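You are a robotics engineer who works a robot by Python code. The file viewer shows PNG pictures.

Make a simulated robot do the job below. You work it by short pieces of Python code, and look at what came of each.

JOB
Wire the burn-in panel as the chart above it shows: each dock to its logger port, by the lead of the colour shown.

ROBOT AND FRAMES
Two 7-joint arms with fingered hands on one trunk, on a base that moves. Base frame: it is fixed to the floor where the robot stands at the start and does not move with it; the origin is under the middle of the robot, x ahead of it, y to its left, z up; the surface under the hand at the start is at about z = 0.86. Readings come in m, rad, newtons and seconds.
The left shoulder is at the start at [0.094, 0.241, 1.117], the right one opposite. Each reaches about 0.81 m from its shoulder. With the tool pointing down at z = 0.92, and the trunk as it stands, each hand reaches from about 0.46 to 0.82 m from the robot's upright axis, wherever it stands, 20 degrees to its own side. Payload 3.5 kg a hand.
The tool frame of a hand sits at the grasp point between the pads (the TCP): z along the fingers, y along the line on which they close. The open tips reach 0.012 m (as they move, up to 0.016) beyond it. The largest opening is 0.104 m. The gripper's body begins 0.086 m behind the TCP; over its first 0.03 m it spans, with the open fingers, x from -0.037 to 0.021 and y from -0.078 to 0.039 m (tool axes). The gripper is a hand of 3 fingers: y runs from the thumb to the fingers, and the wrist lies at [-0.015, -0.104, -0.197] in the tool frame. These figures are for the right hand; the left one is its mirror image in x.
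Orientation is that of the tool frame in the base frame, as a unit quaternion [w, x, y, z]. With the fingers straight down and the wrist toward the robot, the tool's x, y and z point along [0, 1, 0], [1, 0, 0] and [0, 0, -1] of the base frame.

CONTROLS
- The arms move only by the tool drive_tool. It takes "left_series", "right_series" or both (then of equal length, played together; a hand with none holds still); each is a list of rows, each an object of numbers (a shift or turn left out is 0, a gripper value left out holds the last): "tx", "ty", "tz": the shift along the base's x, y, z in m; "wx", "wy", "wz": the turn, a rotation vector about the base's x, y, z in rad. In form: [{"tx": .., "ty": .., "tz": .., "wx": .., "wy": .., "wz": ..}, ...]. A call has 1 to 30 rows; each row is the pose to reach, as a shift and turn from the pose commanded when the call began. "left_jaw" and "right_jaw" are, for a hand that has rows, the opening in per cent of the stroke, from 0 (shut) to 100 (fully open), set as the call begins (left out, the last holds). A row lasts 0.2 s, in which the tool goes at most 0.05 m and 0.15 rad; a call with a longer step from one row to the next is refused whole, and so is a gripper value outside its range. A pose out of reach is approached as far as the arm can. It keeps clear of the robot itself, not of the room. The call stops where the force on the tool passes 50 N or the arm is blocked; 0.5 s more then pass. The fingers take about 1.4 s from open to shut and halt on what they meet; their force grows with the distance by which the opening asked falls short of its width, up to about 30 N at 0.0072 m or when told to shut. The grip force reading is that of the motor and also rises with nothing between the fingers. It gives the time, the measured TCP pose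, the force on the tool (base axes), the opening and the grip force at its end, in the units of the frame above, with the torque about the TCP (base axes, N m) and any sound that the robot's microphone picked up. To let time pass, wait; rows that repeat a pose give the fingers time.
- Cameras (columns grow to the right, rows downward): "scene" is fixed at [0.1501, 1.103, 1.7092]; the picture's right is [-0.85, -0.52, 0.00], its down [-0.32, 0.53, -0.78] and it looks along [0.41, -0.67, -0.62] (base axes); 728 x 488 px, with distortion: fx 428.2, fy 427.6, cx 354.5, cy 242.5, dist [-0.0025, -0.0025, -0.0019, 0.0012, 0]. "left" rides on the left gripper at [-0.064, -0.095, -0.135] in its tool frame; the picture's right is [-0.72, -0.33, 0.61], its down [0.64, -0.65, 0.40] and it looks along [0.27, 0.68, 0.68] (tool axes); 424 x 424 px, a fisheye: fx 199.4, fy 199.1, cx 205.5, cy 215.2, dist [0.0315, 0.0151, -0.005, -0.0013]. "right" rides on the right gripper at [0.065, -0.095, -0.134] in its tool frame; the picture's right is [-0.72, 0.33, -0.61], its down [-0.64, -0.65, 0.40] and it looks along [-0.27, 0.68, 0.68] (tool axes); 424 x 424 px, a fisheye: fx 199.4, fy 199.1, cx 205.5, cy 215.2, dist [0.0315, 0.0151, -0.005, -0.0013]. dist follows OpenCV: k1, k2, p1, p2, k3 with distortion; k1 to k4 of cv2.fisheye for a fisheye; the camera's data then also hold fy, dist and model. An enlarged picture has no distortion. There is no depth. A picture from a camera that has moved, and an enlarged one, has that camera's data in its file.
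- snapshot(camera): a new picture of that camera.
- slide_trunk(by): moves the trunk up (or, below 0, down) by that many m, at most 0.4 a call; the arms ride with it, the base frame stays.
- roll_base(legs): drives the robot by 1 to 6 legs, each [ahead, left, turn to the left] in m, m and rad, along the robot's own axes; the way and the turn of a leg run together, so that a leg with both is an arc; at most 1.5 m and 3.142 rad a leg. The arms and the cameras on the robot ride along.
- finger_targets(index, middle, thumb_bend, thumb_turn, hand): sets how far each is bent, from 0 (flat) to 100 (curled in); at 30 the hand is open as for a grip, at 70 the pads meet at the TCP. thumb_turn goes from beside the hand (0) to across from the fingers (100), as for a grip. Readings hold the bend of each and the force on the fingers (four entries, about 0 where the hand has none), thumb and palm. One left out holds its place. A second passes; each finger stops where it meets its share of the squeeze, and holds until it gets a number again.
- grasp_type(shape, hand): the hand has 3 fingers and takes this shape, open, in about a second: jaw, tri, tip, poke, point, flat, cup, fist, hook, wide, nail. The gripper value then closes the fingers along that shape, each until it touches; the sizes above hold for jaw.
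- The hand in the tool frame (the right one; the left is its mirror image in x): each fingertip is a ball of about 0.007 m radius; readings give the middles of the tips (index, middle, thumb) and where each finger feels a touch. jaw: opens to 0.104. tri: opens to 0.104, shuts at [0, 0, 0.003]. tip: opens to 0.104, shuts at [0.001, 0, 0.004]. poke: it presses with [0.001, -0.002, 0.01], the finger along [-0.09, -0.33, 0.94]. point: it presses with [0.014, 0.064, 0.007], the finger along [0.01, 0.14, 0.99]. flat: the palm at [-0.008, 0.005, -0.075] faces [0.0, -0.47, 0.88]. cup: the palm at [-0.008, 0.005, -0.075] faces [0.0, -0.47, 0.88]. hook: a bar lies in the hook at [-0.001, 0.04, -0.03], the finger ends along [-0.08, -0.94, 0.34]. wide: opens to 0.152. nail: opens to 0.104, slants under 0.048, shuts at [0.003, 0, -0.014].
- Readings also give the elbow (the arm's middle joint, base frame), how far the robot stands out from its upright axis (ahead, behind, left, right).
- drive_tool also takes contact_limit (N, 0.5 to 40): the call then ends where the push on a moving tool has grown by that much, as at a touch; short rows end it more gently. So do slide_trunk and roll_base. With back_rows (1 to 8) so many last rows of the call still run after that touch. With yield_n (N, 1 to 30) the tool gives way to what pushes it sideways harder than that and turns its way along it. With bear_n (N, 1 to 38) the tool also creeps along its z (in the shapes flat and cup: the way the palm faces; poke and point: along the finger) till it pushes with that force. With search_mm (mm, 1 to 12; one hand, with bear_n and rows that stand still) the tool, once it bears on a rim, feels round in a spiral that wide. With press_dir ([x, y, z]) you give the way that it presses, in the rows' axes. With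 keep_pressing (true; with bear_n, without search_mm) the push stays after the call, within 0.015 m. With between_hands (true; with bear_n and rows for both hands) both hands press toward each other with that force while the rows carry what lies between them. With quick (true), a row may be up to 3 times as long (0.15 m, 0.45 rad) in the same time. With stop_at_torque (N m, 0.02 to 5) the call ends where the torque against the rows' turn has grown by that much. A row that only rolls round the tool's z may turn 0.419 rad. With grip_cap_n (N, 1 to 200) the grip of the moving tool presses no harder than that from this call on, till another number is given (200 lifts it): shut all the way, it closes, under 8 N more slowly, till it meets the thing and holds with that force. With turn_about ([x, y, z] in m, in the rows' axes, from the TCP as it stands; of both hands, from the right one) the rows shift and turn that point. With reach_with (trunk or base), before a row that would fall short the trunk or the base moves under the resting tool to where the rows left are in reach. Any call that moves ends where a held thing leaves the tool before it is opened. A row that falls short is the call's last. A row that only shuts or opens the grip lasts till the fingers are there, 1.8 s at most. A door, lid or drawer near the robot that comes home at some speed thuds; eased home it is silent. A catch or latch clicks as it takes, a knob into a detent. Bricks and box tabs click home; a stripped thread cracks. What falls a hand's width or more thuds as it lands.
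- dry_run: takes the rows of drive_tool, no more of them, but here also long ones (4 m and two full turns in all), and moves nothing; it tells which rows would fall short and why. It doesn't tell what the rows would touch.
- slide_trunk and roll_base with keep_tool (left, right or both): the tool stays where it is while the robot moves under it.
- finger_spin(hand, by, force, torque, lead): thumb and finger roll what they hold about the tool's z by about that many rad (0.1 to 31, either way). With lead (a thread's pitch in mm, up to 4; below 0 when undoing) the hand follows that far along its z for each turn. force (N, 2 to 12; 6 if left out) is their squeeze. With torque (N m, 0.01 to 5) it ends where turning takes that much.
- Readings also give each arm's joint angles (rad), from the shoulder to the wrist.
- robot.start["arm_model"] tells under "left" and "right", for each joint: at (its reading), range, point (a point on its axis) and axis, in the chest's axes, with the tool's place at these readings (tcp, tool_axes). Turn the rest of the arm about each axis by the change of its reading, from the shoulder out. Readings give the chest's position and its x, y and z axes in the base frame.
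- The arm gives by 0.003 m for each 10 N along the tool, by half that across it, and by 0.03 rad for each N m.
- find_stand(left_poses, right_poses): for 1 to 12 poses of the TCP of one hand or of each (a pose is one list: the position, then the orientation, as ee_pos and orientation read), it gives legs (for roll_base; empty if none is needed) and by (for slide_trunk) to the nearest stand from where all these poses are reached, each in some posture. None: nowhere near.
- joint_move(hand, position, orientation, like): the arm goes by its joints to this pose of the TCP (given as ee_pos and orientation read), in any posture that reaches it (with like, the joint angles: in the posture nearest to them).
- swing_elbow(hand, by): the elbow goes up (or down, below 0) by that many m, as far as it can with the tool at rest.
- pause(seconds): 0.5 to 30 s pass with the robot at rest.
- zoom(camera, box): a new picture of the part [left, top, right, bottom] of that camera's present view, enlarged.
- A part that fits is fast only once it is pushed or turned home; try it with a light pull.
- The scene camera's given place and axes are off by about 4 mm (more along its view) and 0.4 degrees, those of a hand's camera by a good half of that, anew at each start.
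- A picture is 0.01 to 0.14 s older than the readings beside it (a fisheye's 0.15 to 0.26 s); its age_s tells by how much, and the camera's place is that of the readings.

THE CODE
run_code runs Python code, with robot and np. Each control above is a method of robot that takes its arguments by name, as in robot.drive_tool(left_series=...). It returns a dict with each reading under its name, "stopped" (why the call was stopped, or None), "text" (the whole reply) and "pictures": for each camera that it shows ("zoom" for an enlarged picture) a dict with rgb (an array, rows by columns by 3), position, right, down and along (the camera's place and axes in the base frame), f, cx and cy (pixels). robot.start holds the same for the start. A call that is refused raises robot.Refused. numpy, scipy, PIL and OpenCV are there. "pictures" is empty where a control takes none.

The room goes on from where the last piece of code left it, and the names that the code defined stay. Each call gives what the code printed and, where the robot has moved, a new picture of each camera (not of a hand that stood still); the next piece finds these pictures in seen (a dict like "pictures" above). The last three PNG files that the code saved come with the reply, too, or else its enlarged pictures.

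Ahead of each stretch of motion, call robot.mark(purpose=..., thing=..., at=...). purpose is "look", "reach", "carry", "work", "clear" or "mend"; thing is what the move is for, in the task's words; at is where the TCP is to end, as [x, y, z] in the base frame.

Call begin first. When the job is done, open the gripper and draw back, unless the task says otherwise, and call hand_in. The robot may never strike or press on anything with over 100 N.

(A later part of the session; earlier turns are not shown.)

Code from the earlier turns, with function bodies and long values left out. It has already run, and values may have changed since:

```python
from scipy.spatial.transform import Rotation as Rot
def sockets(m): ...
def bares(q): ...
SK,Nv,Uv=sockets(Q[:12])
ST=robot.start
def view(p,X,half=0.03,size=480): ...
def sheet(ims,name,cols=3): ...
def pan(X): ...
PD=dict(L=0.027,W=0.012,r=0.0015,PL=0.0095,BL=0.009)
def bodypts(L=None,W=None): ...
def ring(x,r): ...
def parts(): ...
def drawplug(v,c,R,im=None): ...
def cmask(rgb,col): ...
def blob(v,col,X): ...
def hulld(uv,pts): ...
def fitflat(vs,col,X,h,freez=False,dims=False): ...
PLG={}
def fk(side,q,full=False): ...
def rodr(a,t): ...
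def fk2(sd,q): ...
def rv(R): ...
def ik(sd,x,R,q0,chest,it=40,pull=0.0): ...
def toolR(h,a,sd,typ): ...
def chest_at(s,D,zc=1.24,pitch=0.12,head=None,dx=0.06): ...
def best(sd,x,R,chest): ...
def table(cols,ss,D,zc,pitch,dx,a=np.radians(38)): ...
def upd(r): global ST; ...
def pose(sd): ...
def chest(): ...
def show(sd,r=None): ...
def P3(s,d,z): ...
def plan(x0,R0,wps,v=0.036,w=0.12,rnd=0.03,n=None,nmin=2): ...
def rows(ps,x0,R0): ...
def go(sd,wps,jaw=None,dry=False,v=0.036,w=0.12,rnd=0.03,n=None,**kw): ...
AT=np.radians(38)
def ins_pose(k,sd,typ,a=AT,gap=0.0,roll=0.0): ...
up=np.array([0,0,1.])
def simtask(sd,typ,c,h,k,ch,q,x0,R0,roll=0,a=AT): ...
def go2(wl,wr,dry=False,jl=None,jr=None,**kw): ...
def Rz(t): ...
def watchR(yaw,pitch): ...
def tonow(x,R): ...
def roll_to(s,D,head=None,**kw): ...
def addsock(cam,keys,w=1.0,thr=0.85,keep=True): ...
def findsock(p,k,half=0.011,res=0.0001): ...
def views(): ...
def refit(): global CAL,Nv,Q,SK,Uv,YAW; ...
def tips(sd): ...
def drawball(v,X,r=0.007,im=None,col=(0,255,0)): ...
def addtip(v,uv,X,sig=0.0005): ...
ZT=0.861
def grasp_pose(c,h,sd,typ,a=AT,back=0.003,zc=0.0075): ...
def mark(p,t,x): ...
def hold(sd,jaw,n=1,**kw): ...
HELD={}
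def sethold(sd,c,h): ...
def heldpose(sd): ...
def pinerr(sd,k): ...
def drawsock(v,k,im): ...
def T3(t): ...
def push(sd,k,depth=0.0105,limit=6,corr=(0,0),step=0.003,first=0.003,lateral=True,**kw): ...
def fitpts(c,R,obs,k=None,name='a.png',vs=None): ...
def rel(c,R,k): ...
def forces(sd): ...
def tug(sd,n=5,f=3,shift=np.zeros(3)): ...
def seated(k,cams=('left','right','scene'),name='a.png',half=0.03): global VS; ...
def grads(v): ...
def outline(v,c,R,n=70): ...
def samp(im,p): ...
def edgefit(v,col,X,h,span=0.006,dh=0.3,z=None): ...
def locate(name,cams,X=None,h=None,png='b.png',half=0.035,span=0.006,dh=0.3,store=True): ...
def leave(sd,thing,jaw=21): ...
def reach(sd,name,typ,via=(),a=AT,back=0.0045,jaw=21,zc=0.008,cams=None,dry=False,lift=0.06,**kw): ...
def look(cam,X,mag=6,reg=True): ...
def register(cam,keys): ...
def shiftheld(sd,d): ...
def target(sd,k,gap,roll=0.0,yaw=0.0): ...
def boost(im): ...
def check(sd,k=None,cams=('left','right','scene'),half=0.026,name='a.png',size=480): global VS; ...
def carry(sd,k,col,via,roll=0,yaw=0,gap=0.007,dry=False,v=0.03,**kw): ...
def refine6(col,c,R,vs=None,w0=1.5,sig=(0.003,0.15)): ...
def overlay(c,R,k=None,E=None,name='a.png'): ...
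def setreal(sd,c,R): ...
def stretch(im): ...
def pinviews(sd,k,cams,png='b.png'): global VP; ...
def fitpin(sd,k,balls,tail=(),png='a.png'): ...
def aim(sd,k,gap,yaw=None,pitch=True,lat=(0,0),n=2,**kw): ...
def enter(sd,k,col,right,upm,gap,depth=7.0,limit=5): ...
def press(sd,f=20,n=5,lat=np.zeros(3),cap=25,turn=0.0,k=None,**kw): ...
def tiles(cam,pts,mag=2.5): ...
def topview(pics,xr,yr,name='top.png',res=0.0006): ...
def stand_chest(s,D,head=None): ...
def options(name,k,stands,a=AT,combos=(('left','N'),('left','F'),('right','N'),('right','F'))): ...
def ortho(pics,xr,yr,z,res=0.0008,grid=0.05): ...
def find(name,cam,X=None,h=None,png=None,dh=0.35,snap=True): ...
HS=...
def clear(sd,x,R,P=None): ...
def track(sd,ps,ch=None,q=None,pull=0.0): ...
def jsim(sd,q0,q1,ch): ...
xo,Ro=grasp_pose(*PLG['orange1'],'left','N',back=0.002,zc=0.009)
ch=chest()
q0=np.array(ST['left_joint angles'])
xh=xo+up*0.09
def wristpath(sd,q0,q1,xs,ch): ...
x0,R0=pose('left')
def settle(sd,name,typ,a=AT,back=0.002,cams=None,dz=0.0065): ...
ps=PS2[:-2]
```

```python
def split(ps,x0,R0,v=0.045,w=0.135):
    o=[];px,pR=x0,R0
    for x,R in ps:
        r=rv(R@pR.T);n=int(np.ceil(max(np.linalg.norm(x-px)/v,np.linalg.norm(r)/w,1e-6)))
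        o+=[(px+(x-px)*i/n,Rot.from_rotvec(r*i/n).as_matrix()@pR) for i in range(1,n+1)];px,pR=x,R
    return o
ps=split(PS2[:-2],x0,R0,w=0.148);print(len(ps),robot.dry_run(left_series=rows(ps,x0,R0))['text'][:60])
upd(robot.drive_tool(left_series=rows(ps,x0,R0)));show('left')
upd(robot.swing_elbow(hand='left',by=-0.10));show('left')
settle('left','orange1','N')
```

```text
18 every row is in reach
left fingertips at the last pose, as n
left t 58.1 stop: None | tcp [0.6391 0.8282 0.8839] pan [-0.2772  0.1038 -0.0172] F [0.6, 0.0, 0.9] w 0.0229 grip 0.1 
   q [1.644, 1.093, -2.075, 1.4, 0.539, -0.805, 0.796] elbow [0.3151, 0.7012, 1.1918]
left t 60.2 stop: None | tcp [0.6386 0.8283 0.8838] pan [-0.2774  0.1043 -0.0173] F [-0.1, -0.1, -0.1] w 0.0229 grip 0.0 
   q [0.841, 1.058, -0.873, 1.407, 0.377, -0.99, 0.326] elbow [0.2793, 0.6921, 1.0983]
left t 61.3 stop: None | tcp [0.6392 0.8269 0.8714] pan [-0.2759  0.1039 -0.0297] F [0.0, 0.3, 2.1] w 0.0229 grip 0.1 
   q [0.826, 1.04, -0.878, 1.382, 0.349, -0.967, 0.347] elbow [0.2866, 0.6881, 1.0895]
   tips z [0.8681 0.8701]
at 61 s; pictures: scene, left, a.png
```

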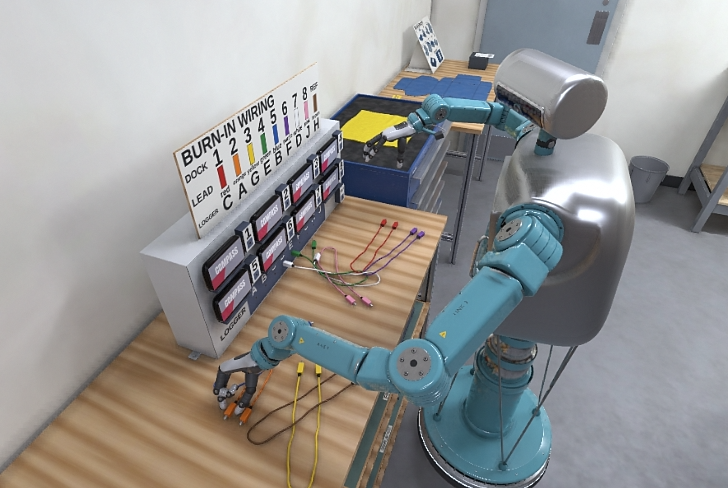

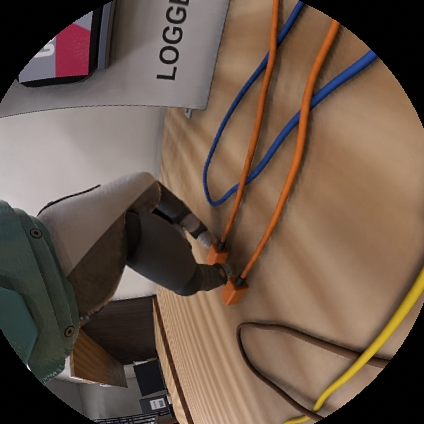

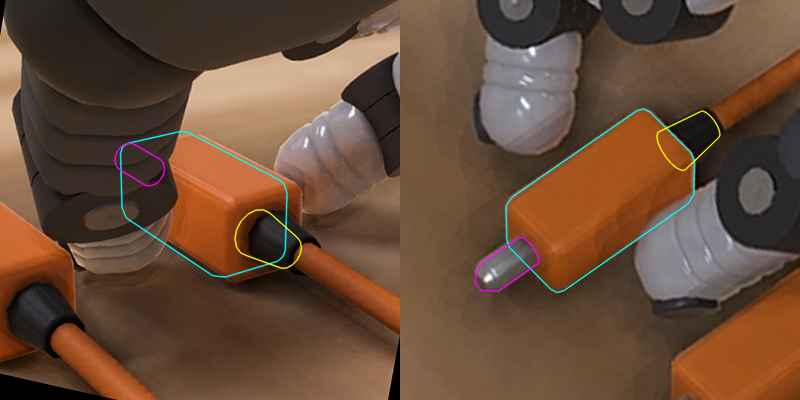

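```python
def grip(sd,name,cap=20):
    hold(sd,0,grip_cap_n=cap);T=np.array(ST[sd+'_fingertips']);sethold(sd,*PLG[name])
    ok=abs(T[0,0]-T[2,0])<0.004 and 0.021<T[0,1]-T[2,1]<0.027
    print('   square grip' if ok else '   GRIP LOOKS WRONG');return ok
def regall(sd,keys):
    for cm,ks in keys.items(): register(cm,ks)
if grip('left','orange1'):
    x,R=pose('left')
    carry('left','A','orange',[(x+up*0.045,0.03),(P3(-0.14,0.125,0.925),0.55),(P3(-0.015,0.08,0.912),1)],yaw=-0.06,gap=0.005)
    register('right','BCFGHJ5');check('left','A');pinviews('left','A',('right','scene'))
else: check('left')
```

```text
left t 62.0 stop: None | tcp [0.639  0.8272 0.8724] pan [-0.2762  0.1041 -0.0287] F [0.0, -0.2, 3.3] w 0.008 grip 0.7 
   q [0.826, 1.04, -0.876, 1.386, 0.34, -0.974, 0.354] elbow [0.2826, 0.6882, 1.0926]
   fingers [3.1, 0.0, 0.1, 0.0, 0.6, 0.2] [[-0.0003, 0.0122, 0.0054], [0.0097, -0.004, -0.0467], [0.0001, -0.0151, 0.0029]]
held at [ 0.0001 -0.0014  0.007 ]
   GRIP LOOKS WRONG
at 62 s; pictures: scene, left, a.png
```

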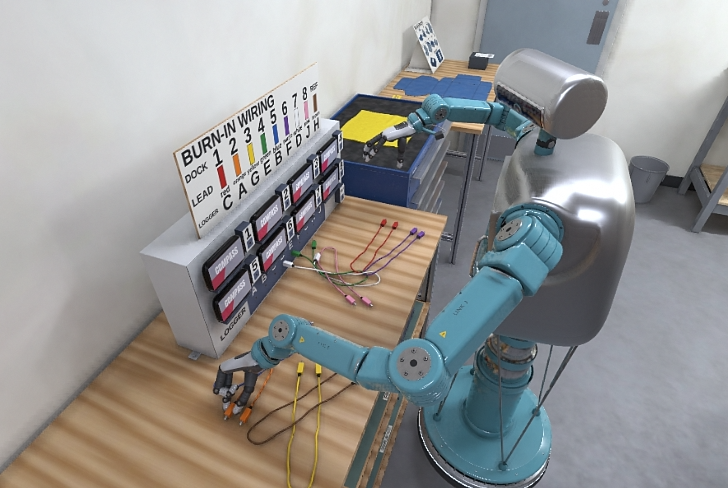

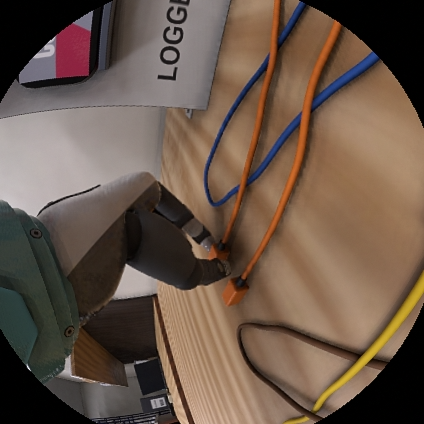

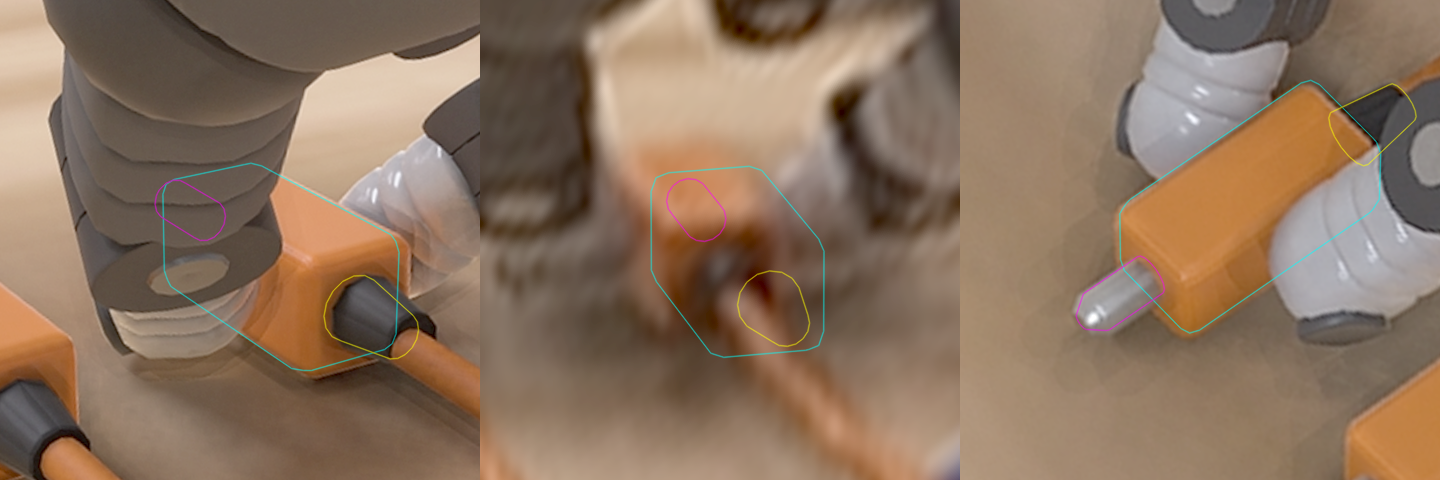

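```python
def grip(sd,name,cap=20):
    hold(sd,0,grip_cap_n=cap);T=np.array(ST[sd+'_fingertips']);sethold(sd,*PLG[name])
    ok=abs(T[0,0]-T[2,0])<0.004 and 0.021<T[0,1]-T[2,1]<0.029
    print('   square grip' if ok else '   GRIP LOOKS WRONG');return ok
x,R=pose('left')
carry('left','A','orange',[(x+up*0.045,0.03),(P3(-0.14,0.125,0.925),0.55),(P3(-0.015,0.08,0.912),1)],yaw=-0.06,gap=0.005)
register('right','BCFGHJ5');check('left','A');pinviews('left','A',('right','scene'))
```

```text
left t 66.6 stop: None | tcp [0.7582 0.5671 0.9055] pan [0.0007 0.0323 0.0044] F [-0.7, 0.2, 0.4] w 0.0037 grip 8.6 
   q [1.086, 0.817, -0.991, 1.18, 1.854, -0.88, -1.878] elbow [0.3559, 0.6573, 1.0964]
   force right -0.3 out 0.7 up 0.4 [9.4, 0.0, 0.0, 0.0, 9.5, 0.0] [-0.0014, 0.0097, 0.0049] [-0.0022, -0.0139, 0.0032]
  register right ['B', 'C', 'F', 'G', 'H', 'J', '5'] shift mm [ 2.1  0.9 -0. ] turn mrad [-1.8 -1.7 -2.8] worst 0.3
   pin tip: right 1.0, gap 4.3, up -0.9 mm; axis right 3.6 up 0.1 deg
at 67 s; pictures: scene, left, a.png, b.png
```

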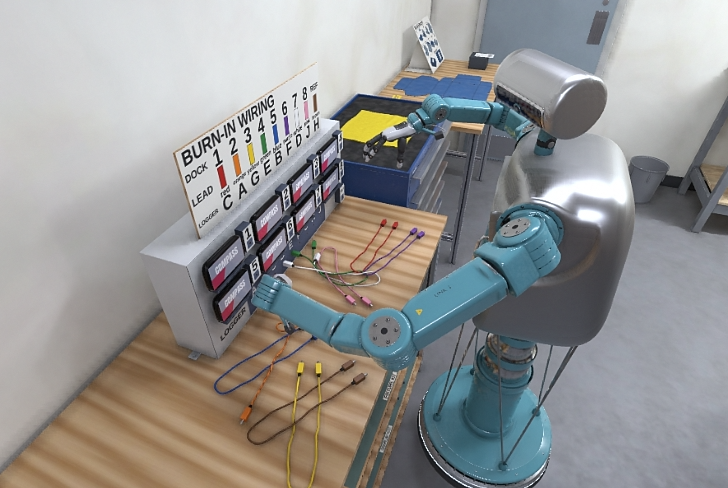

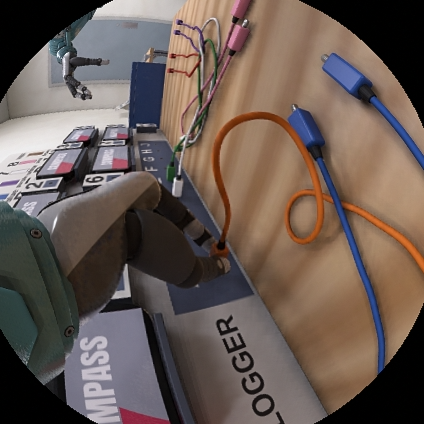

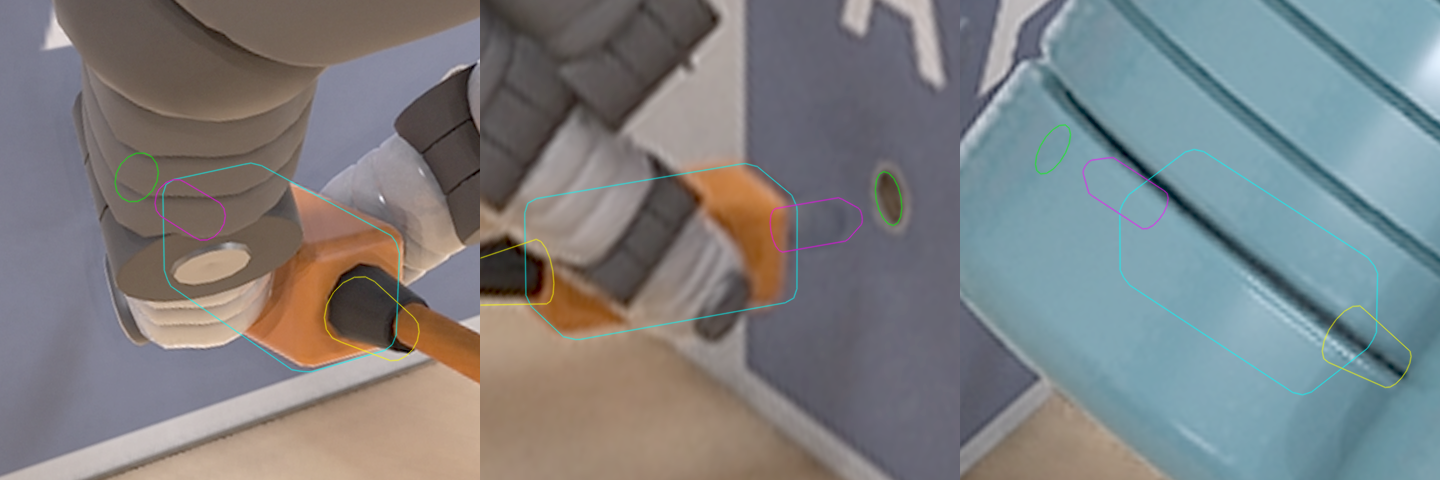

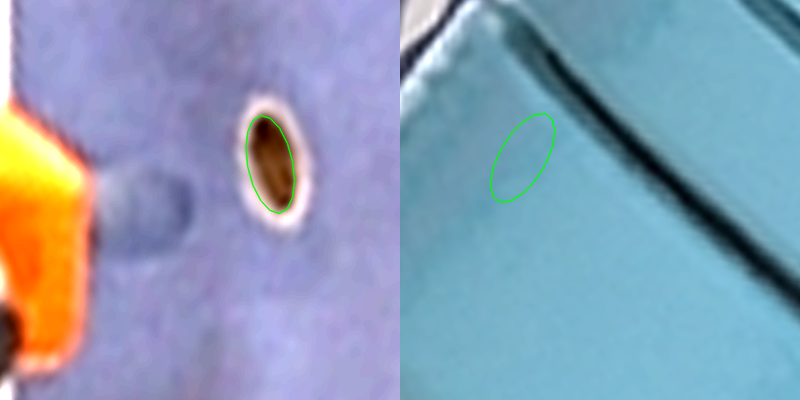

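```python
d=enter('left','A','orange',0.2,-1.6,5.8)
register('right','BCFGHJ5');check('left','A',('left','right'))
```

```text
left t 68.8 stop: stopped in row 5 (left hand): the force on the tool changed by as much as was asked; the commanded pose now lies on the row's line, as far along as the tool got | tcp [0.7669 0.5699 0.9078] pan [-0.0005  0.0232  0.0067] F [-0.6, 0.4, 0.7] w 0.0053 grip 15.9 
   q [1.107, 0.784, -0.984, 1.121, 1.852, -0.901, -1.899] elbow [0.3654, 0.6483, 1.0955]
   force right -0.5 out 0.5 up 0.7 [16.2, 0.0, 0.0, 0.1, 17.6, 0.0] [-0.0029, 0.0085, 0.0043] [0.0, -0.0125, 0.0028]
   depth by the arm 3.3 mm
  register right ['B', 'C', 'F', 'G', 'H', 'J', '5'] shift mm [ 2.3  1.3 -0.1] turn mrad [-2.2 -1.5 -2.8] worst 0.4
   pin tip: right -0.4, gap -4.7, up 1.3 mm; axis right 3.3 up 0.0 deg
at 69 s; pictures: scene, left, a.png
```

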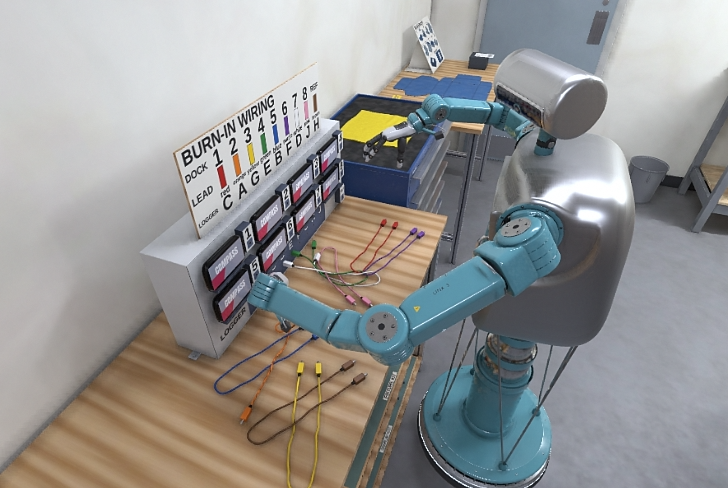

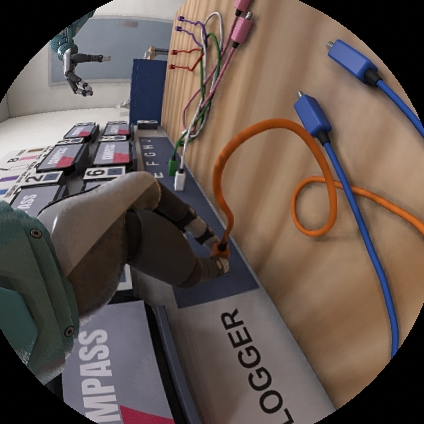

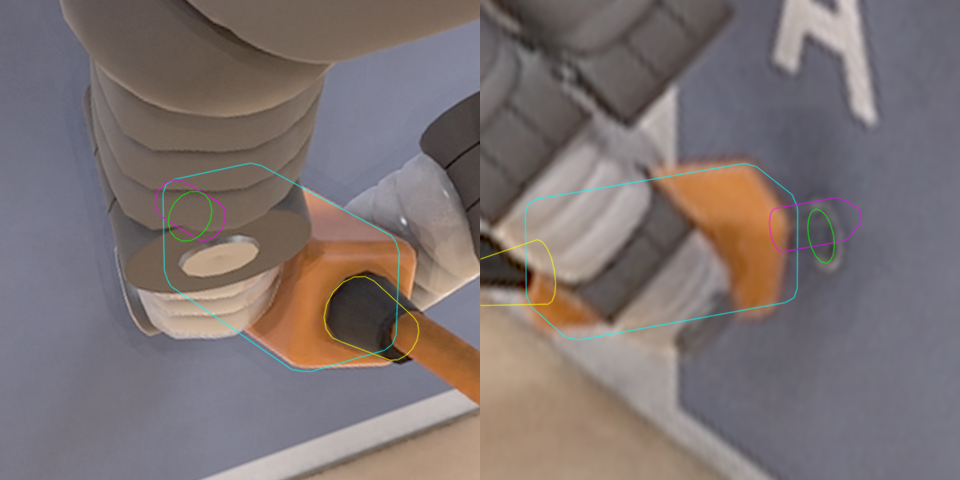

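```python
ok=press('left',20,n=6);print(ok)
if ok: tug('left',n=4,f=2.5)
register('right','BCFGHJ5');seated('A',('left','right'))
```

```text
left t 70.3 stop: None | tcp [0.777  0.5691 0.9054] pan [0.002  0.0134 0.0043] F [-13.9, -3.8, 0.4] w 0.0043 grip 25.1 
   q [1.134, 0.733, -0.979, 1.03, 1.857, -0.939, -1.937] elbow [0.3809, 0.6376, 1.0983]
   ! heard: snap
   force right 1.3 out 14.4 up 0.4 [27.8, 0.1, 0.0, 0.0, 26.8, 0.0] [-0.001, 0.0084, 0.003] [-0.0034, -0.0111, 0.0036]
   went 9.8 mm
True
left t 71.7 stop: None | tcp [0.7726 0.5702 0.9055] pan [0.0002 0.0176 0.0044] F [5.6, 2.3, -1.5] w 0.0033 grip 25.0 
   q [1.11, 0.764, -0.974, 1.091, 1.847, -0.909, -1.913] elbow [0.3716, 0.6456, 1.0937]
   force right -1.3 out -5.9 up -1.5 [24.0, 0.1, 0.1, 0.0, 24.2, 0.1] [-0.0009, 0.0094, 0.0054] [0.001, -0.0121, 0.0034]
   mean [0.0, -0.52, -1.13]
  register right ['B', 'C', 'F', 'G', 'H', 'J', '5'] shift mm [1.4 1.3 0.8] turn mrad [-0.8 -1.9 -0.2] worst 0.5
at 72 s; pictures: scene, left, a.png
```

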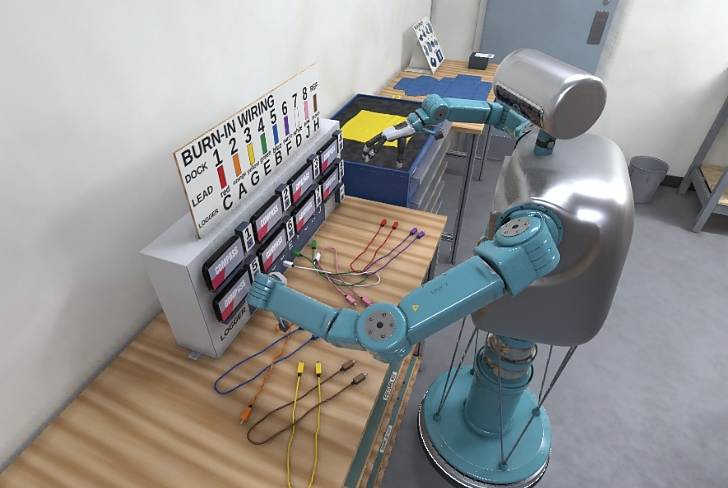

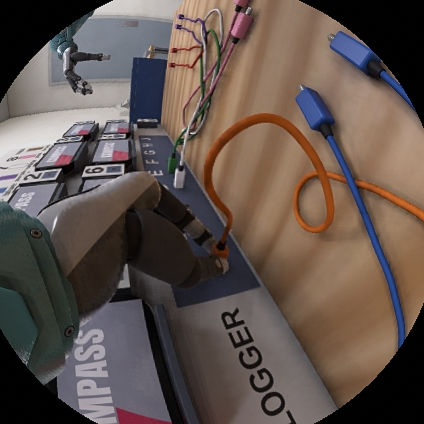

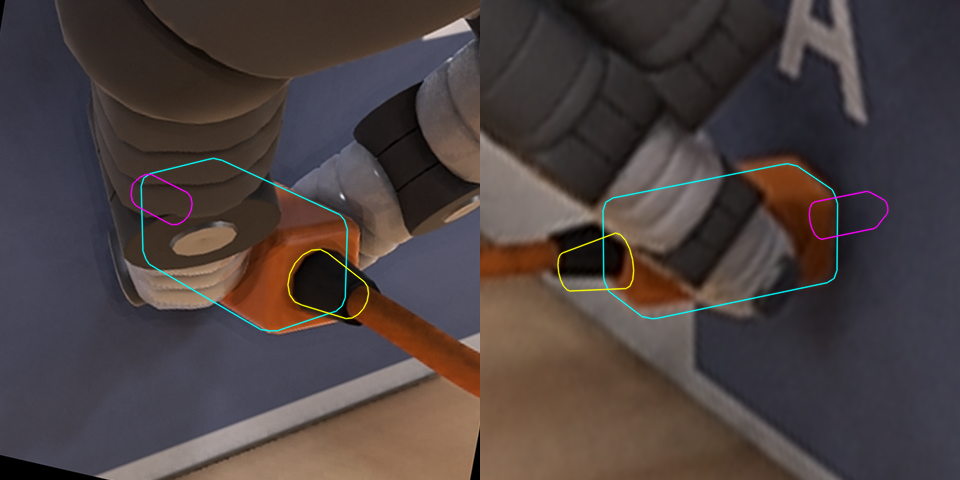

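```python
x,R=pose('left');xb,Rb=grasp_pose(*PLG['blue1'],'left','F')
mark('clear','orange plug in port A',x-R[:,2]*0.04)
hold('left',21)
x,R=pose('left')
W=[(x-R[:,2]*0.045,R),(xb+up*0.085,Rb)];ps=go('left',W,dry=True);track('left',ps)
mark('reach','plug of the blue lead',xb)
go('left',W)
register('right','BCFGHJ5')
topview([look('right',P3(0.1,0.2,ZT),1)]+tiles('right',[(0.66,0.55),(0.66,0.75)],4),(0.52,0.82),(0.42,0.9),'a.png',0.0007)
topview([look('left',P3(0.0,0.15,ZT),1)]+tiles('left',[(0.64,0.56),(0.7,0.56)],2),(0.52,0.82),(0.42,0.75),'b.png',0.0006)
```

```text
left t 74.0 stop: None | tcp [0.7729 0.5701 0.9054] pan [0.0003 0.0173 0.0043] F [-0.4, 0.5, -0.6] w 0.0227 grip 0.0 
   q [1.11, 0.761, -0.972, 1.084, 1.847, -0.911, -1.916] elbow [0.3723, 0.6442, 1.0947]
   fingers [0.0, 0.0, 0.0, 0.0, 0.1, 0.1] [[-0.0003, 0.0179, 0.004], [0.0087, -0.0034, -0.0486], [0.0006, -0.02, 0.0029]]
17 rows: every row is in reach
left fingertips at the last pose, as now bent (base frame): [[0.655, 0.555, 0.954], [0.652, 0.6, 0.99], [0.622, 0.571, 0.955]]
  track: err 0.0000 margin 0.70 (end 0.70) elbow z 1.099 panel 0.015 bench 0.062 [ 1.16  1.   -1.07  1.17  2.16 -1.22 -0.45]
left t 77.8 stop: None | tcp [0.6391 0.5642 0.9576] pan [-0.0173  0.1501  0.0565] F [-0.5, -0.2, 0.0] w 0.0226 grip 0.0 
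   q [1.14, 0.991, -1.03, 1.176, 2.145, -1.232, -0.442] elbow [0.3227, 0.6859, 1.1237]
  register right ['B', 'C', 'F', 'G', 'H', 'J', '5'] shift mm [ 0.7  0.9 -0.3] turn mrad [-1.8 -0.1 -0.4] worst 0.3
at 78 s; pictures: scene, left, a.png, b.png
```

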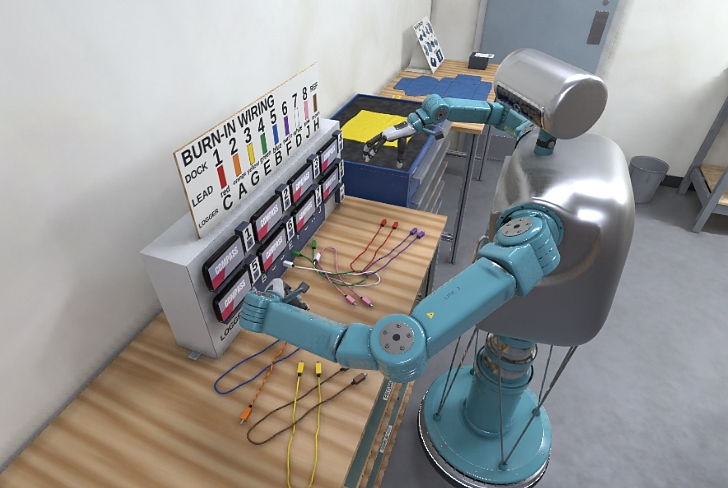

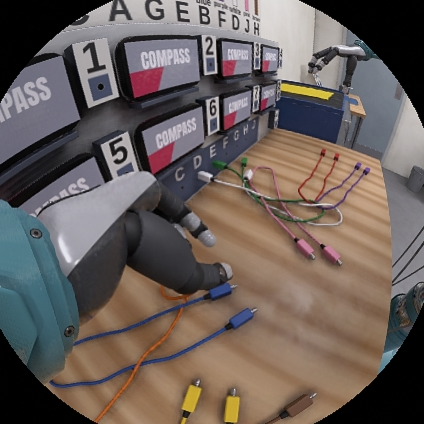

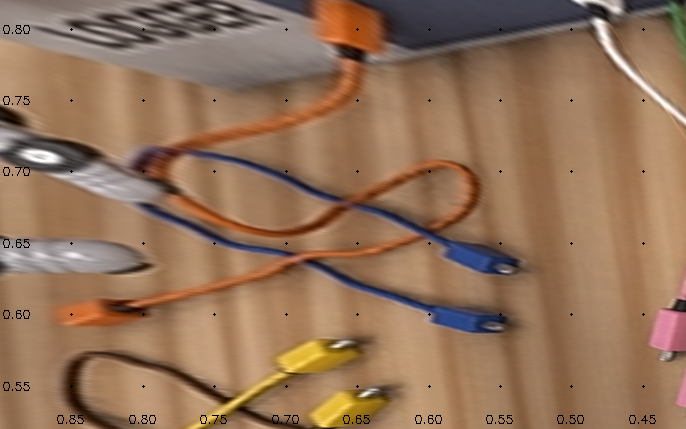

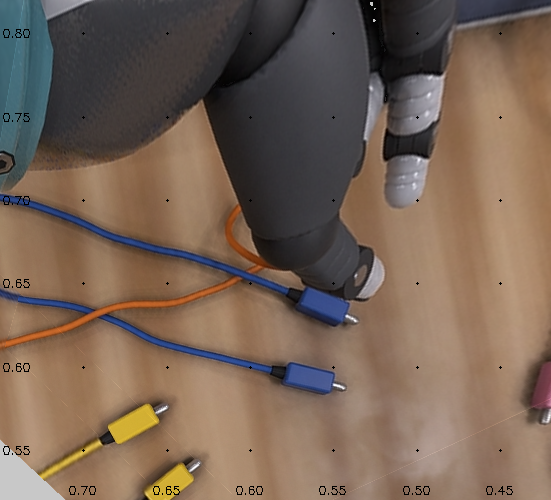

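```python
X=P3(-0.01,0.11,0.92);VS=[view(look(c,X,m),X,0.1,480) for c,m in(('right',5),('left',1.6),('scene',5))];sheet(VS,'a.png')
```

```text
at 78 s; pictures: a.png
```

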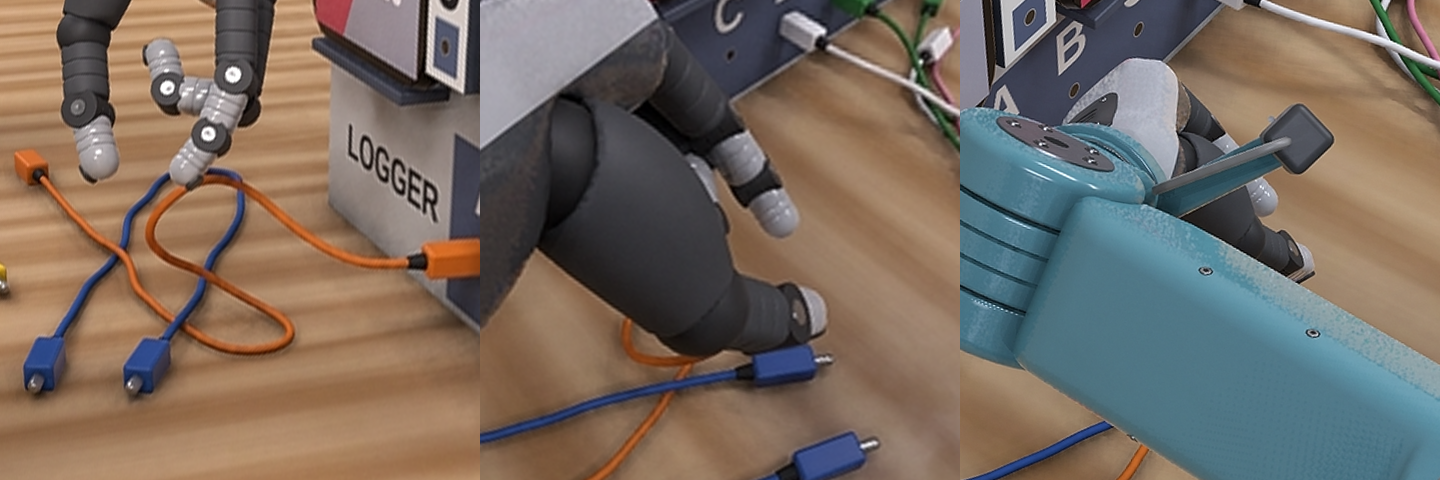

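```python
register('left','BCFG62');find('blue1','left',snap=False,png=None);print(PLG['blue1'])
PLG['blue1']=(np.array([0.6392,0.5605,0.867]),np.radians(-114.5))
xb,Rb=grasp_pose(*PLG['blue1'],'left','F',back=0.002,zc=0.009)
go('left',[(xb+up*0.008,Rb)],v=0.028)
settle('left','blue1','F',cams=('left','right'))
```

```text
register left ['C', 'F', 'G', '6', '2'] shift mm [-0.1 -1.3 -1.4] turn mrad [ 11.9 -19.6 -13.9] worst 0.7
   blue1 left [0.639  0.5585 0.867 ] -113.9 deg, err 0.10, edges 1.00
(array([0.639 , 0.5585, 0.867 ]), np.float64(-1.9874094416307797))
left t 79.1 stop: None | tcp [0.6429 0.5634 0.8801] pan [-0.0158  0.1465 -0.021 ] F [-0.4, 1.0, 0.1] w 0.0226 grip 0.0 
   q [1.051, 0.888, -1.063, 0.998, 2.173, -1.18, -0.627] elbow [0.337, 0.6653, 1.0957]
left t 80.4 stop: stopped in row 3 (left hand): the force on the tool changed by as much as was asked; the commanded pose now lies on the row's line, as far along as the tool got | tcp [0.6424 0.5634 0.8713] pan [-0.0159  0.1469 -0.0298] F [0.4, 0.1, 0.9] w 0.0223 grip 0.1 
   q [1.035, 0.881, -1.058, 0.988, 2.169, -1.169, -0.648] elbow [0.3393, 0.6631, 1.0935]
   tips z [0.8684 0.8685]
at 80 s; pictures: scene, left, a.png
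```

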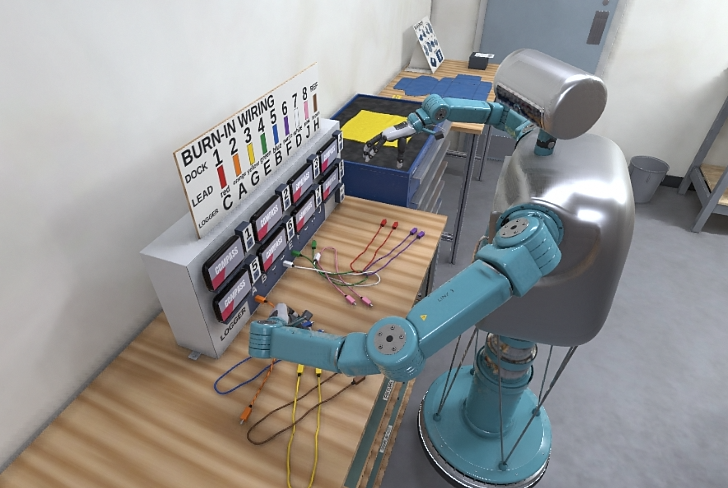

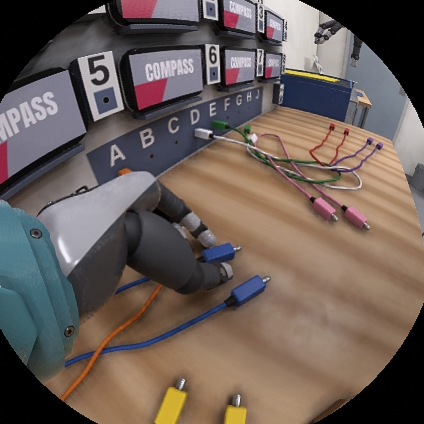

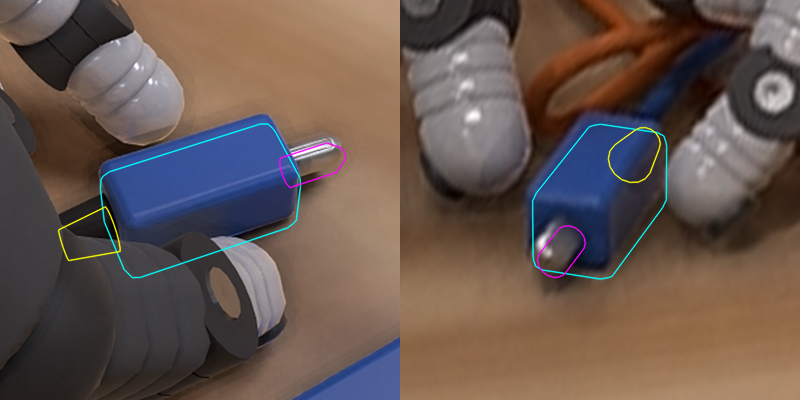

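```python
def carry(sd,k,col,via,roll=0,yaw=0,gap=0.005,dry=False,v=0.03,**kw):
    xi,Ri=target(sd,k,gap,roll,yaw);x0,R0=pose(sd);w=rv(Ri@R0.T)
    W=[(p,Rot.from_rotvec(w*f).as_matrix()@R0) for p,f in via]+[(xi-Nv*0.022+up*0.003,Ri),(xi-Nv*0.002,Ri)]
    ps=split(plan(x0,R0,W,v=v,rnd=0.03),x0,R0,w=0.148)+[(xi,Ri)]*2
    if dry: print(len(ps),robot.dry_run(**{sd+'_series':rows(ps,x0,R0)})['text'][:260]);track(sd,ps);return
    mark('carry','%s lead to %s'%(col,('dock '+k.replace('R','REF')) if k in '12345678R' else 'logger port '+k),target(sd,k,-PD['PL'],roll,yaw)[0])
    upd(robot.drive_tool(**{sd+'_series':rows(ps,x0,R0)},**kw));show(sd);forces(sd)
ok=grip('left','blue1');x,R=pose('left')
via=[(x+up*0.045,0.08),(P3(0.035,0.125,0.925),0.6),(P3(0.05,0.075,0.912),1)]
carry('left','B','blue',via,yaw=0.05,dry=True);check('left',None,('left','right'))
```

```text
left t 81.5 stop: None | tcp [0.6425 0.5638 0.8711] pan [-0.0163  0.1468 -0.03  ] F [1.0, -0.6, 0.7] w 0.0063 grip 9.1 
   q [1.035, 0.883, -1.058, 0.988, 2.169, -1.171, -0.649] elbow [0.3393, 0.6631, 1.0935]
   fingers [12.8, 0.0, 0.0, 0.0, 13.1, 0.0] [[-0.0027, 0.0112, 0.0053], [0.0075, -0.0034, -0.049], [0.0005, -0.0112, 0.0028]]
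held at [-0.001   0.      0.0059]
   square grip
24 every row is in reach
left fingertips at the last pose, as now bent (base frame): [[0.767, 0.529, 0.904], [0.73, 0.506, 0.942], [0.769, 0.507, 0.905]]
  track: err 0.0000 margin 0.11 (end 0.21) elbow z 1.038 panel 0.014 bench 0.023 [ 1.05  0.35 -1.09  1.38  0.06 -1.79  2.56]
at 82 s; pictures: scene, left, a.png
```

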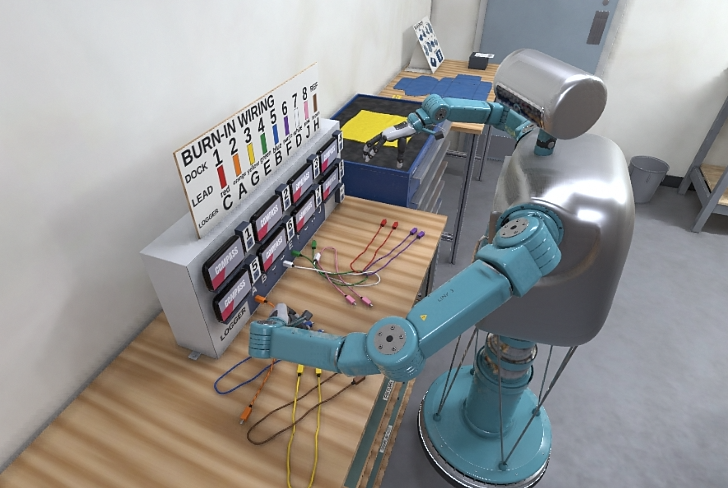

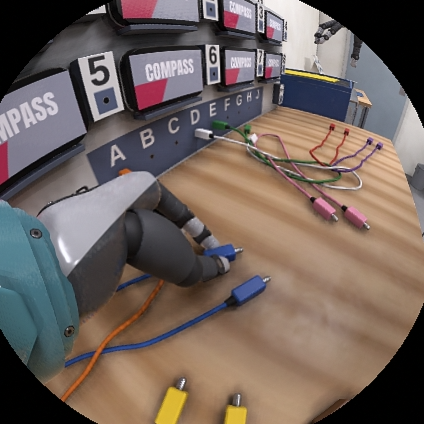

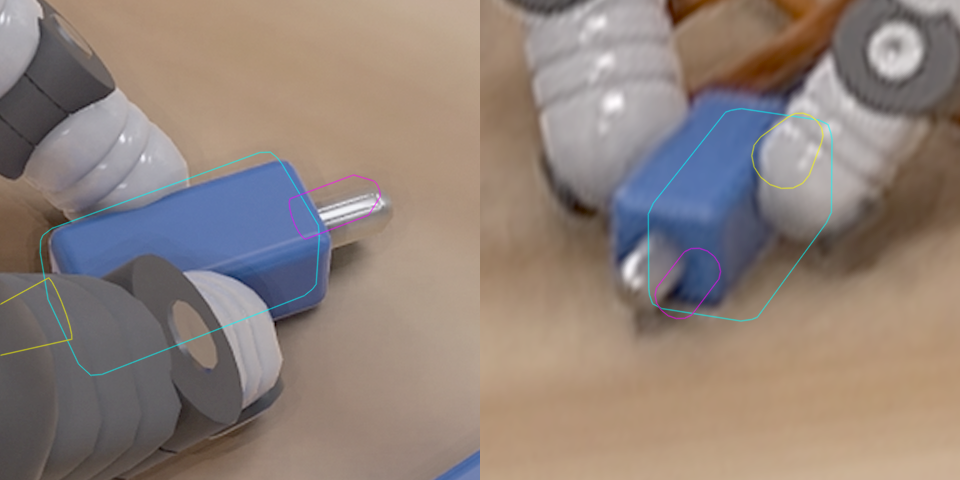

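```python
HELD['left']=(HELD['left'][0]+np.array([-0.0008,-0.001,0.0008]),HELD['left'][1])
carry('left','B','blue',via,yaw=0.05,gap=0.006)
register('right','FGHJ');register('left','CFG56');check('left','B');pinviews('left','B',('left','right','scene'))
```

```text
left t 86.7 stop: None | tcp [0.7626 0.5182 0.9069] pan [0.0496 0.0365 0.0058] F [0.4, -0.7, 0.4] w 0.0051 grip 8.9 
   q [1.03, 0.354, -1.056, 1.4, 0.028, -1.801, 2.538] elbow [0.4242, 0.5417, 1.0443]
   force right 0.8 out -0.3 up 0.4 [10.1, 0.0, 0.1, 0.0, 10.0, 0.1] [-0.0004, 0.0108, 0.0043] [0.0002, -0.0124, 0.0027]
  register right ['F', 'G', 'H', 'J'] shift mm [ 0.4  0.3 -0.4] turn mrad [-1.4 -0.3 -0.1] worst 0.5
  register left ['C', '5'] shift mm [ 0.5  2.  -0.5] turn mrad [ 0.7  0.3 -0.5] worst 0.1
   pin tip: right -0.8, gap 7.5, up 1.7 mm; axis right -2.8 up 0.3 deg
at 87 s; pictures: scene, left, a.png, b.png
```

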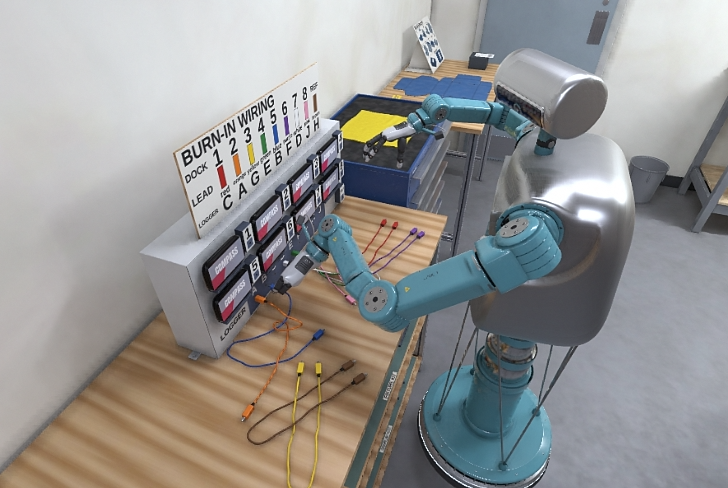

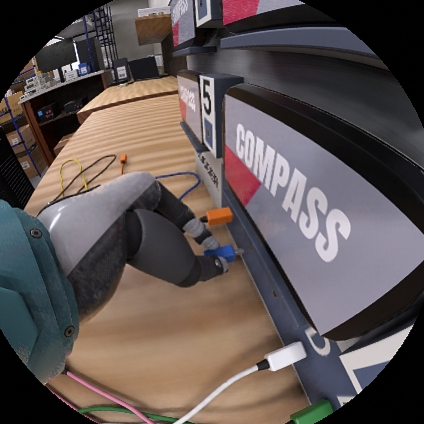

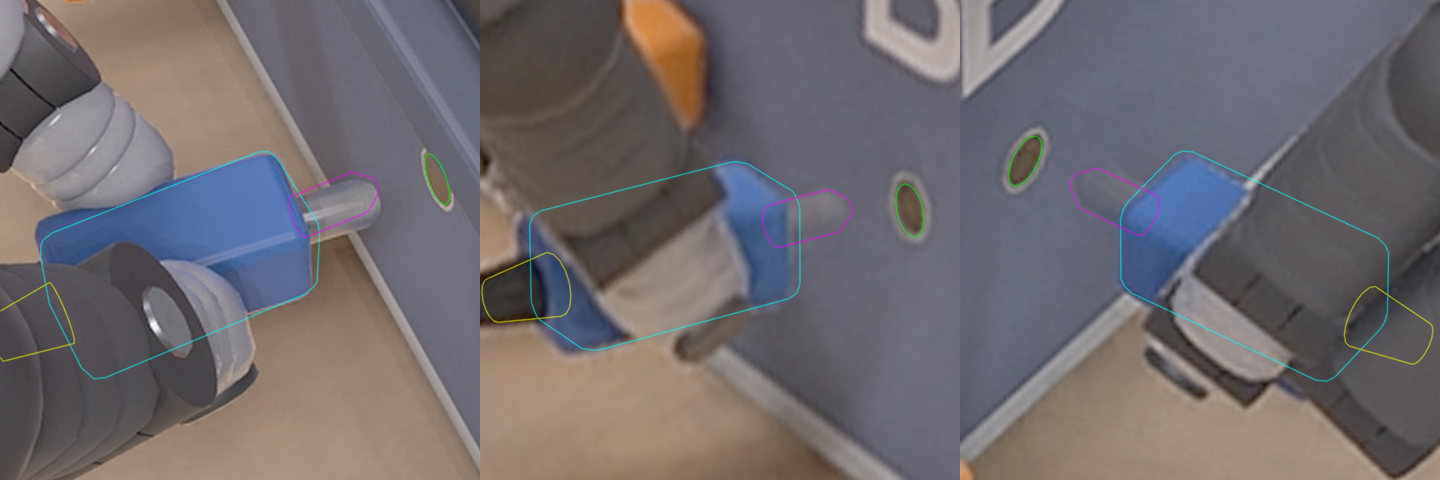

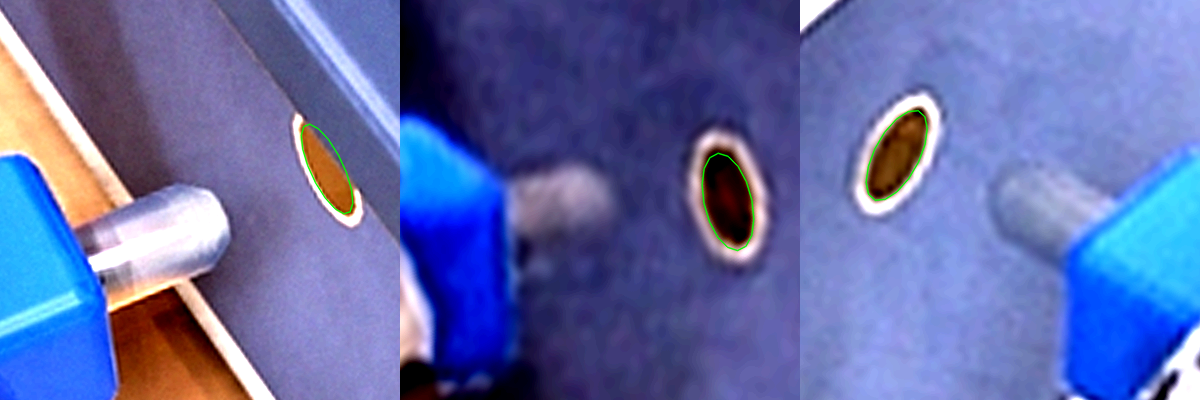

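```python
x,R=pose('left');Xc=x+R@np.array([-0.064,-0.095,-0.135]);print(pan(Xc))
VC_=[view(look(c,Xc,m),Xc,0.05,480) for c,m in(('right',6),('scene',6))]
sheet([drawball(v,Xc,0.02,drawball(v,Xc,0.002)) for v in VC_],'a.png')
```

```text
[0.146  0.0644 0.1517]
at 87 s; pictures: a.png
```

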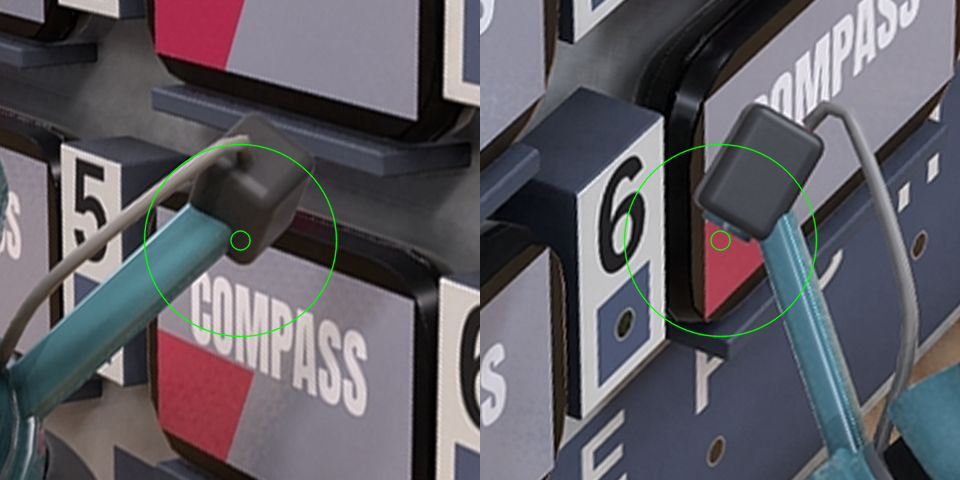

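```python
HS[10]=[0.069,-0.105,-0.144,0.014];HS[11]=[0.04,-0.1,-0.165,.01]
d=enter('left','B','blue',-0.6,1.5,7.6)
register('right','FGHJ');check('left','B')
```

```text
left t 88.5 stop: stopped in row 5 (left hand): the force on the tool changed by as much as was asked; the commanded pose now lies on the row's line, as far along as the tool got | tcp [0.7758 0.5205 0.9055] pan [0.0497 0.0231 0.0044] F [0.1, -1.0, 0.8] w 0.0048 grip 20.2 
   q [1.049, 0.325, -1.049, 1.321, 0.023, -1.756, 2.525] elbow [0.4308, 0.5363, 1.0463]
   force right 1.0 out 0.1 up 0.8 [21.0, 0.0, 0.0, 0.1, 21.2, 0.0] [-0.0004, 0.0108, 0.0043] [0.0024, -0.0101, 0.0034]
   depth by the arm 5.8 mm
  register right ['F', 'G', 'H', 'J'] shift mm [ 0.5  0.6 -0.4] turn mrad [-1.  -0.3 -0.2] worst 0.5
   pin tip: right -0.8, gap -5.9, up 0.3 mm; axis right -2.9 up 0.3 deg
at 89 s; pictures: scene, left, a.png
```

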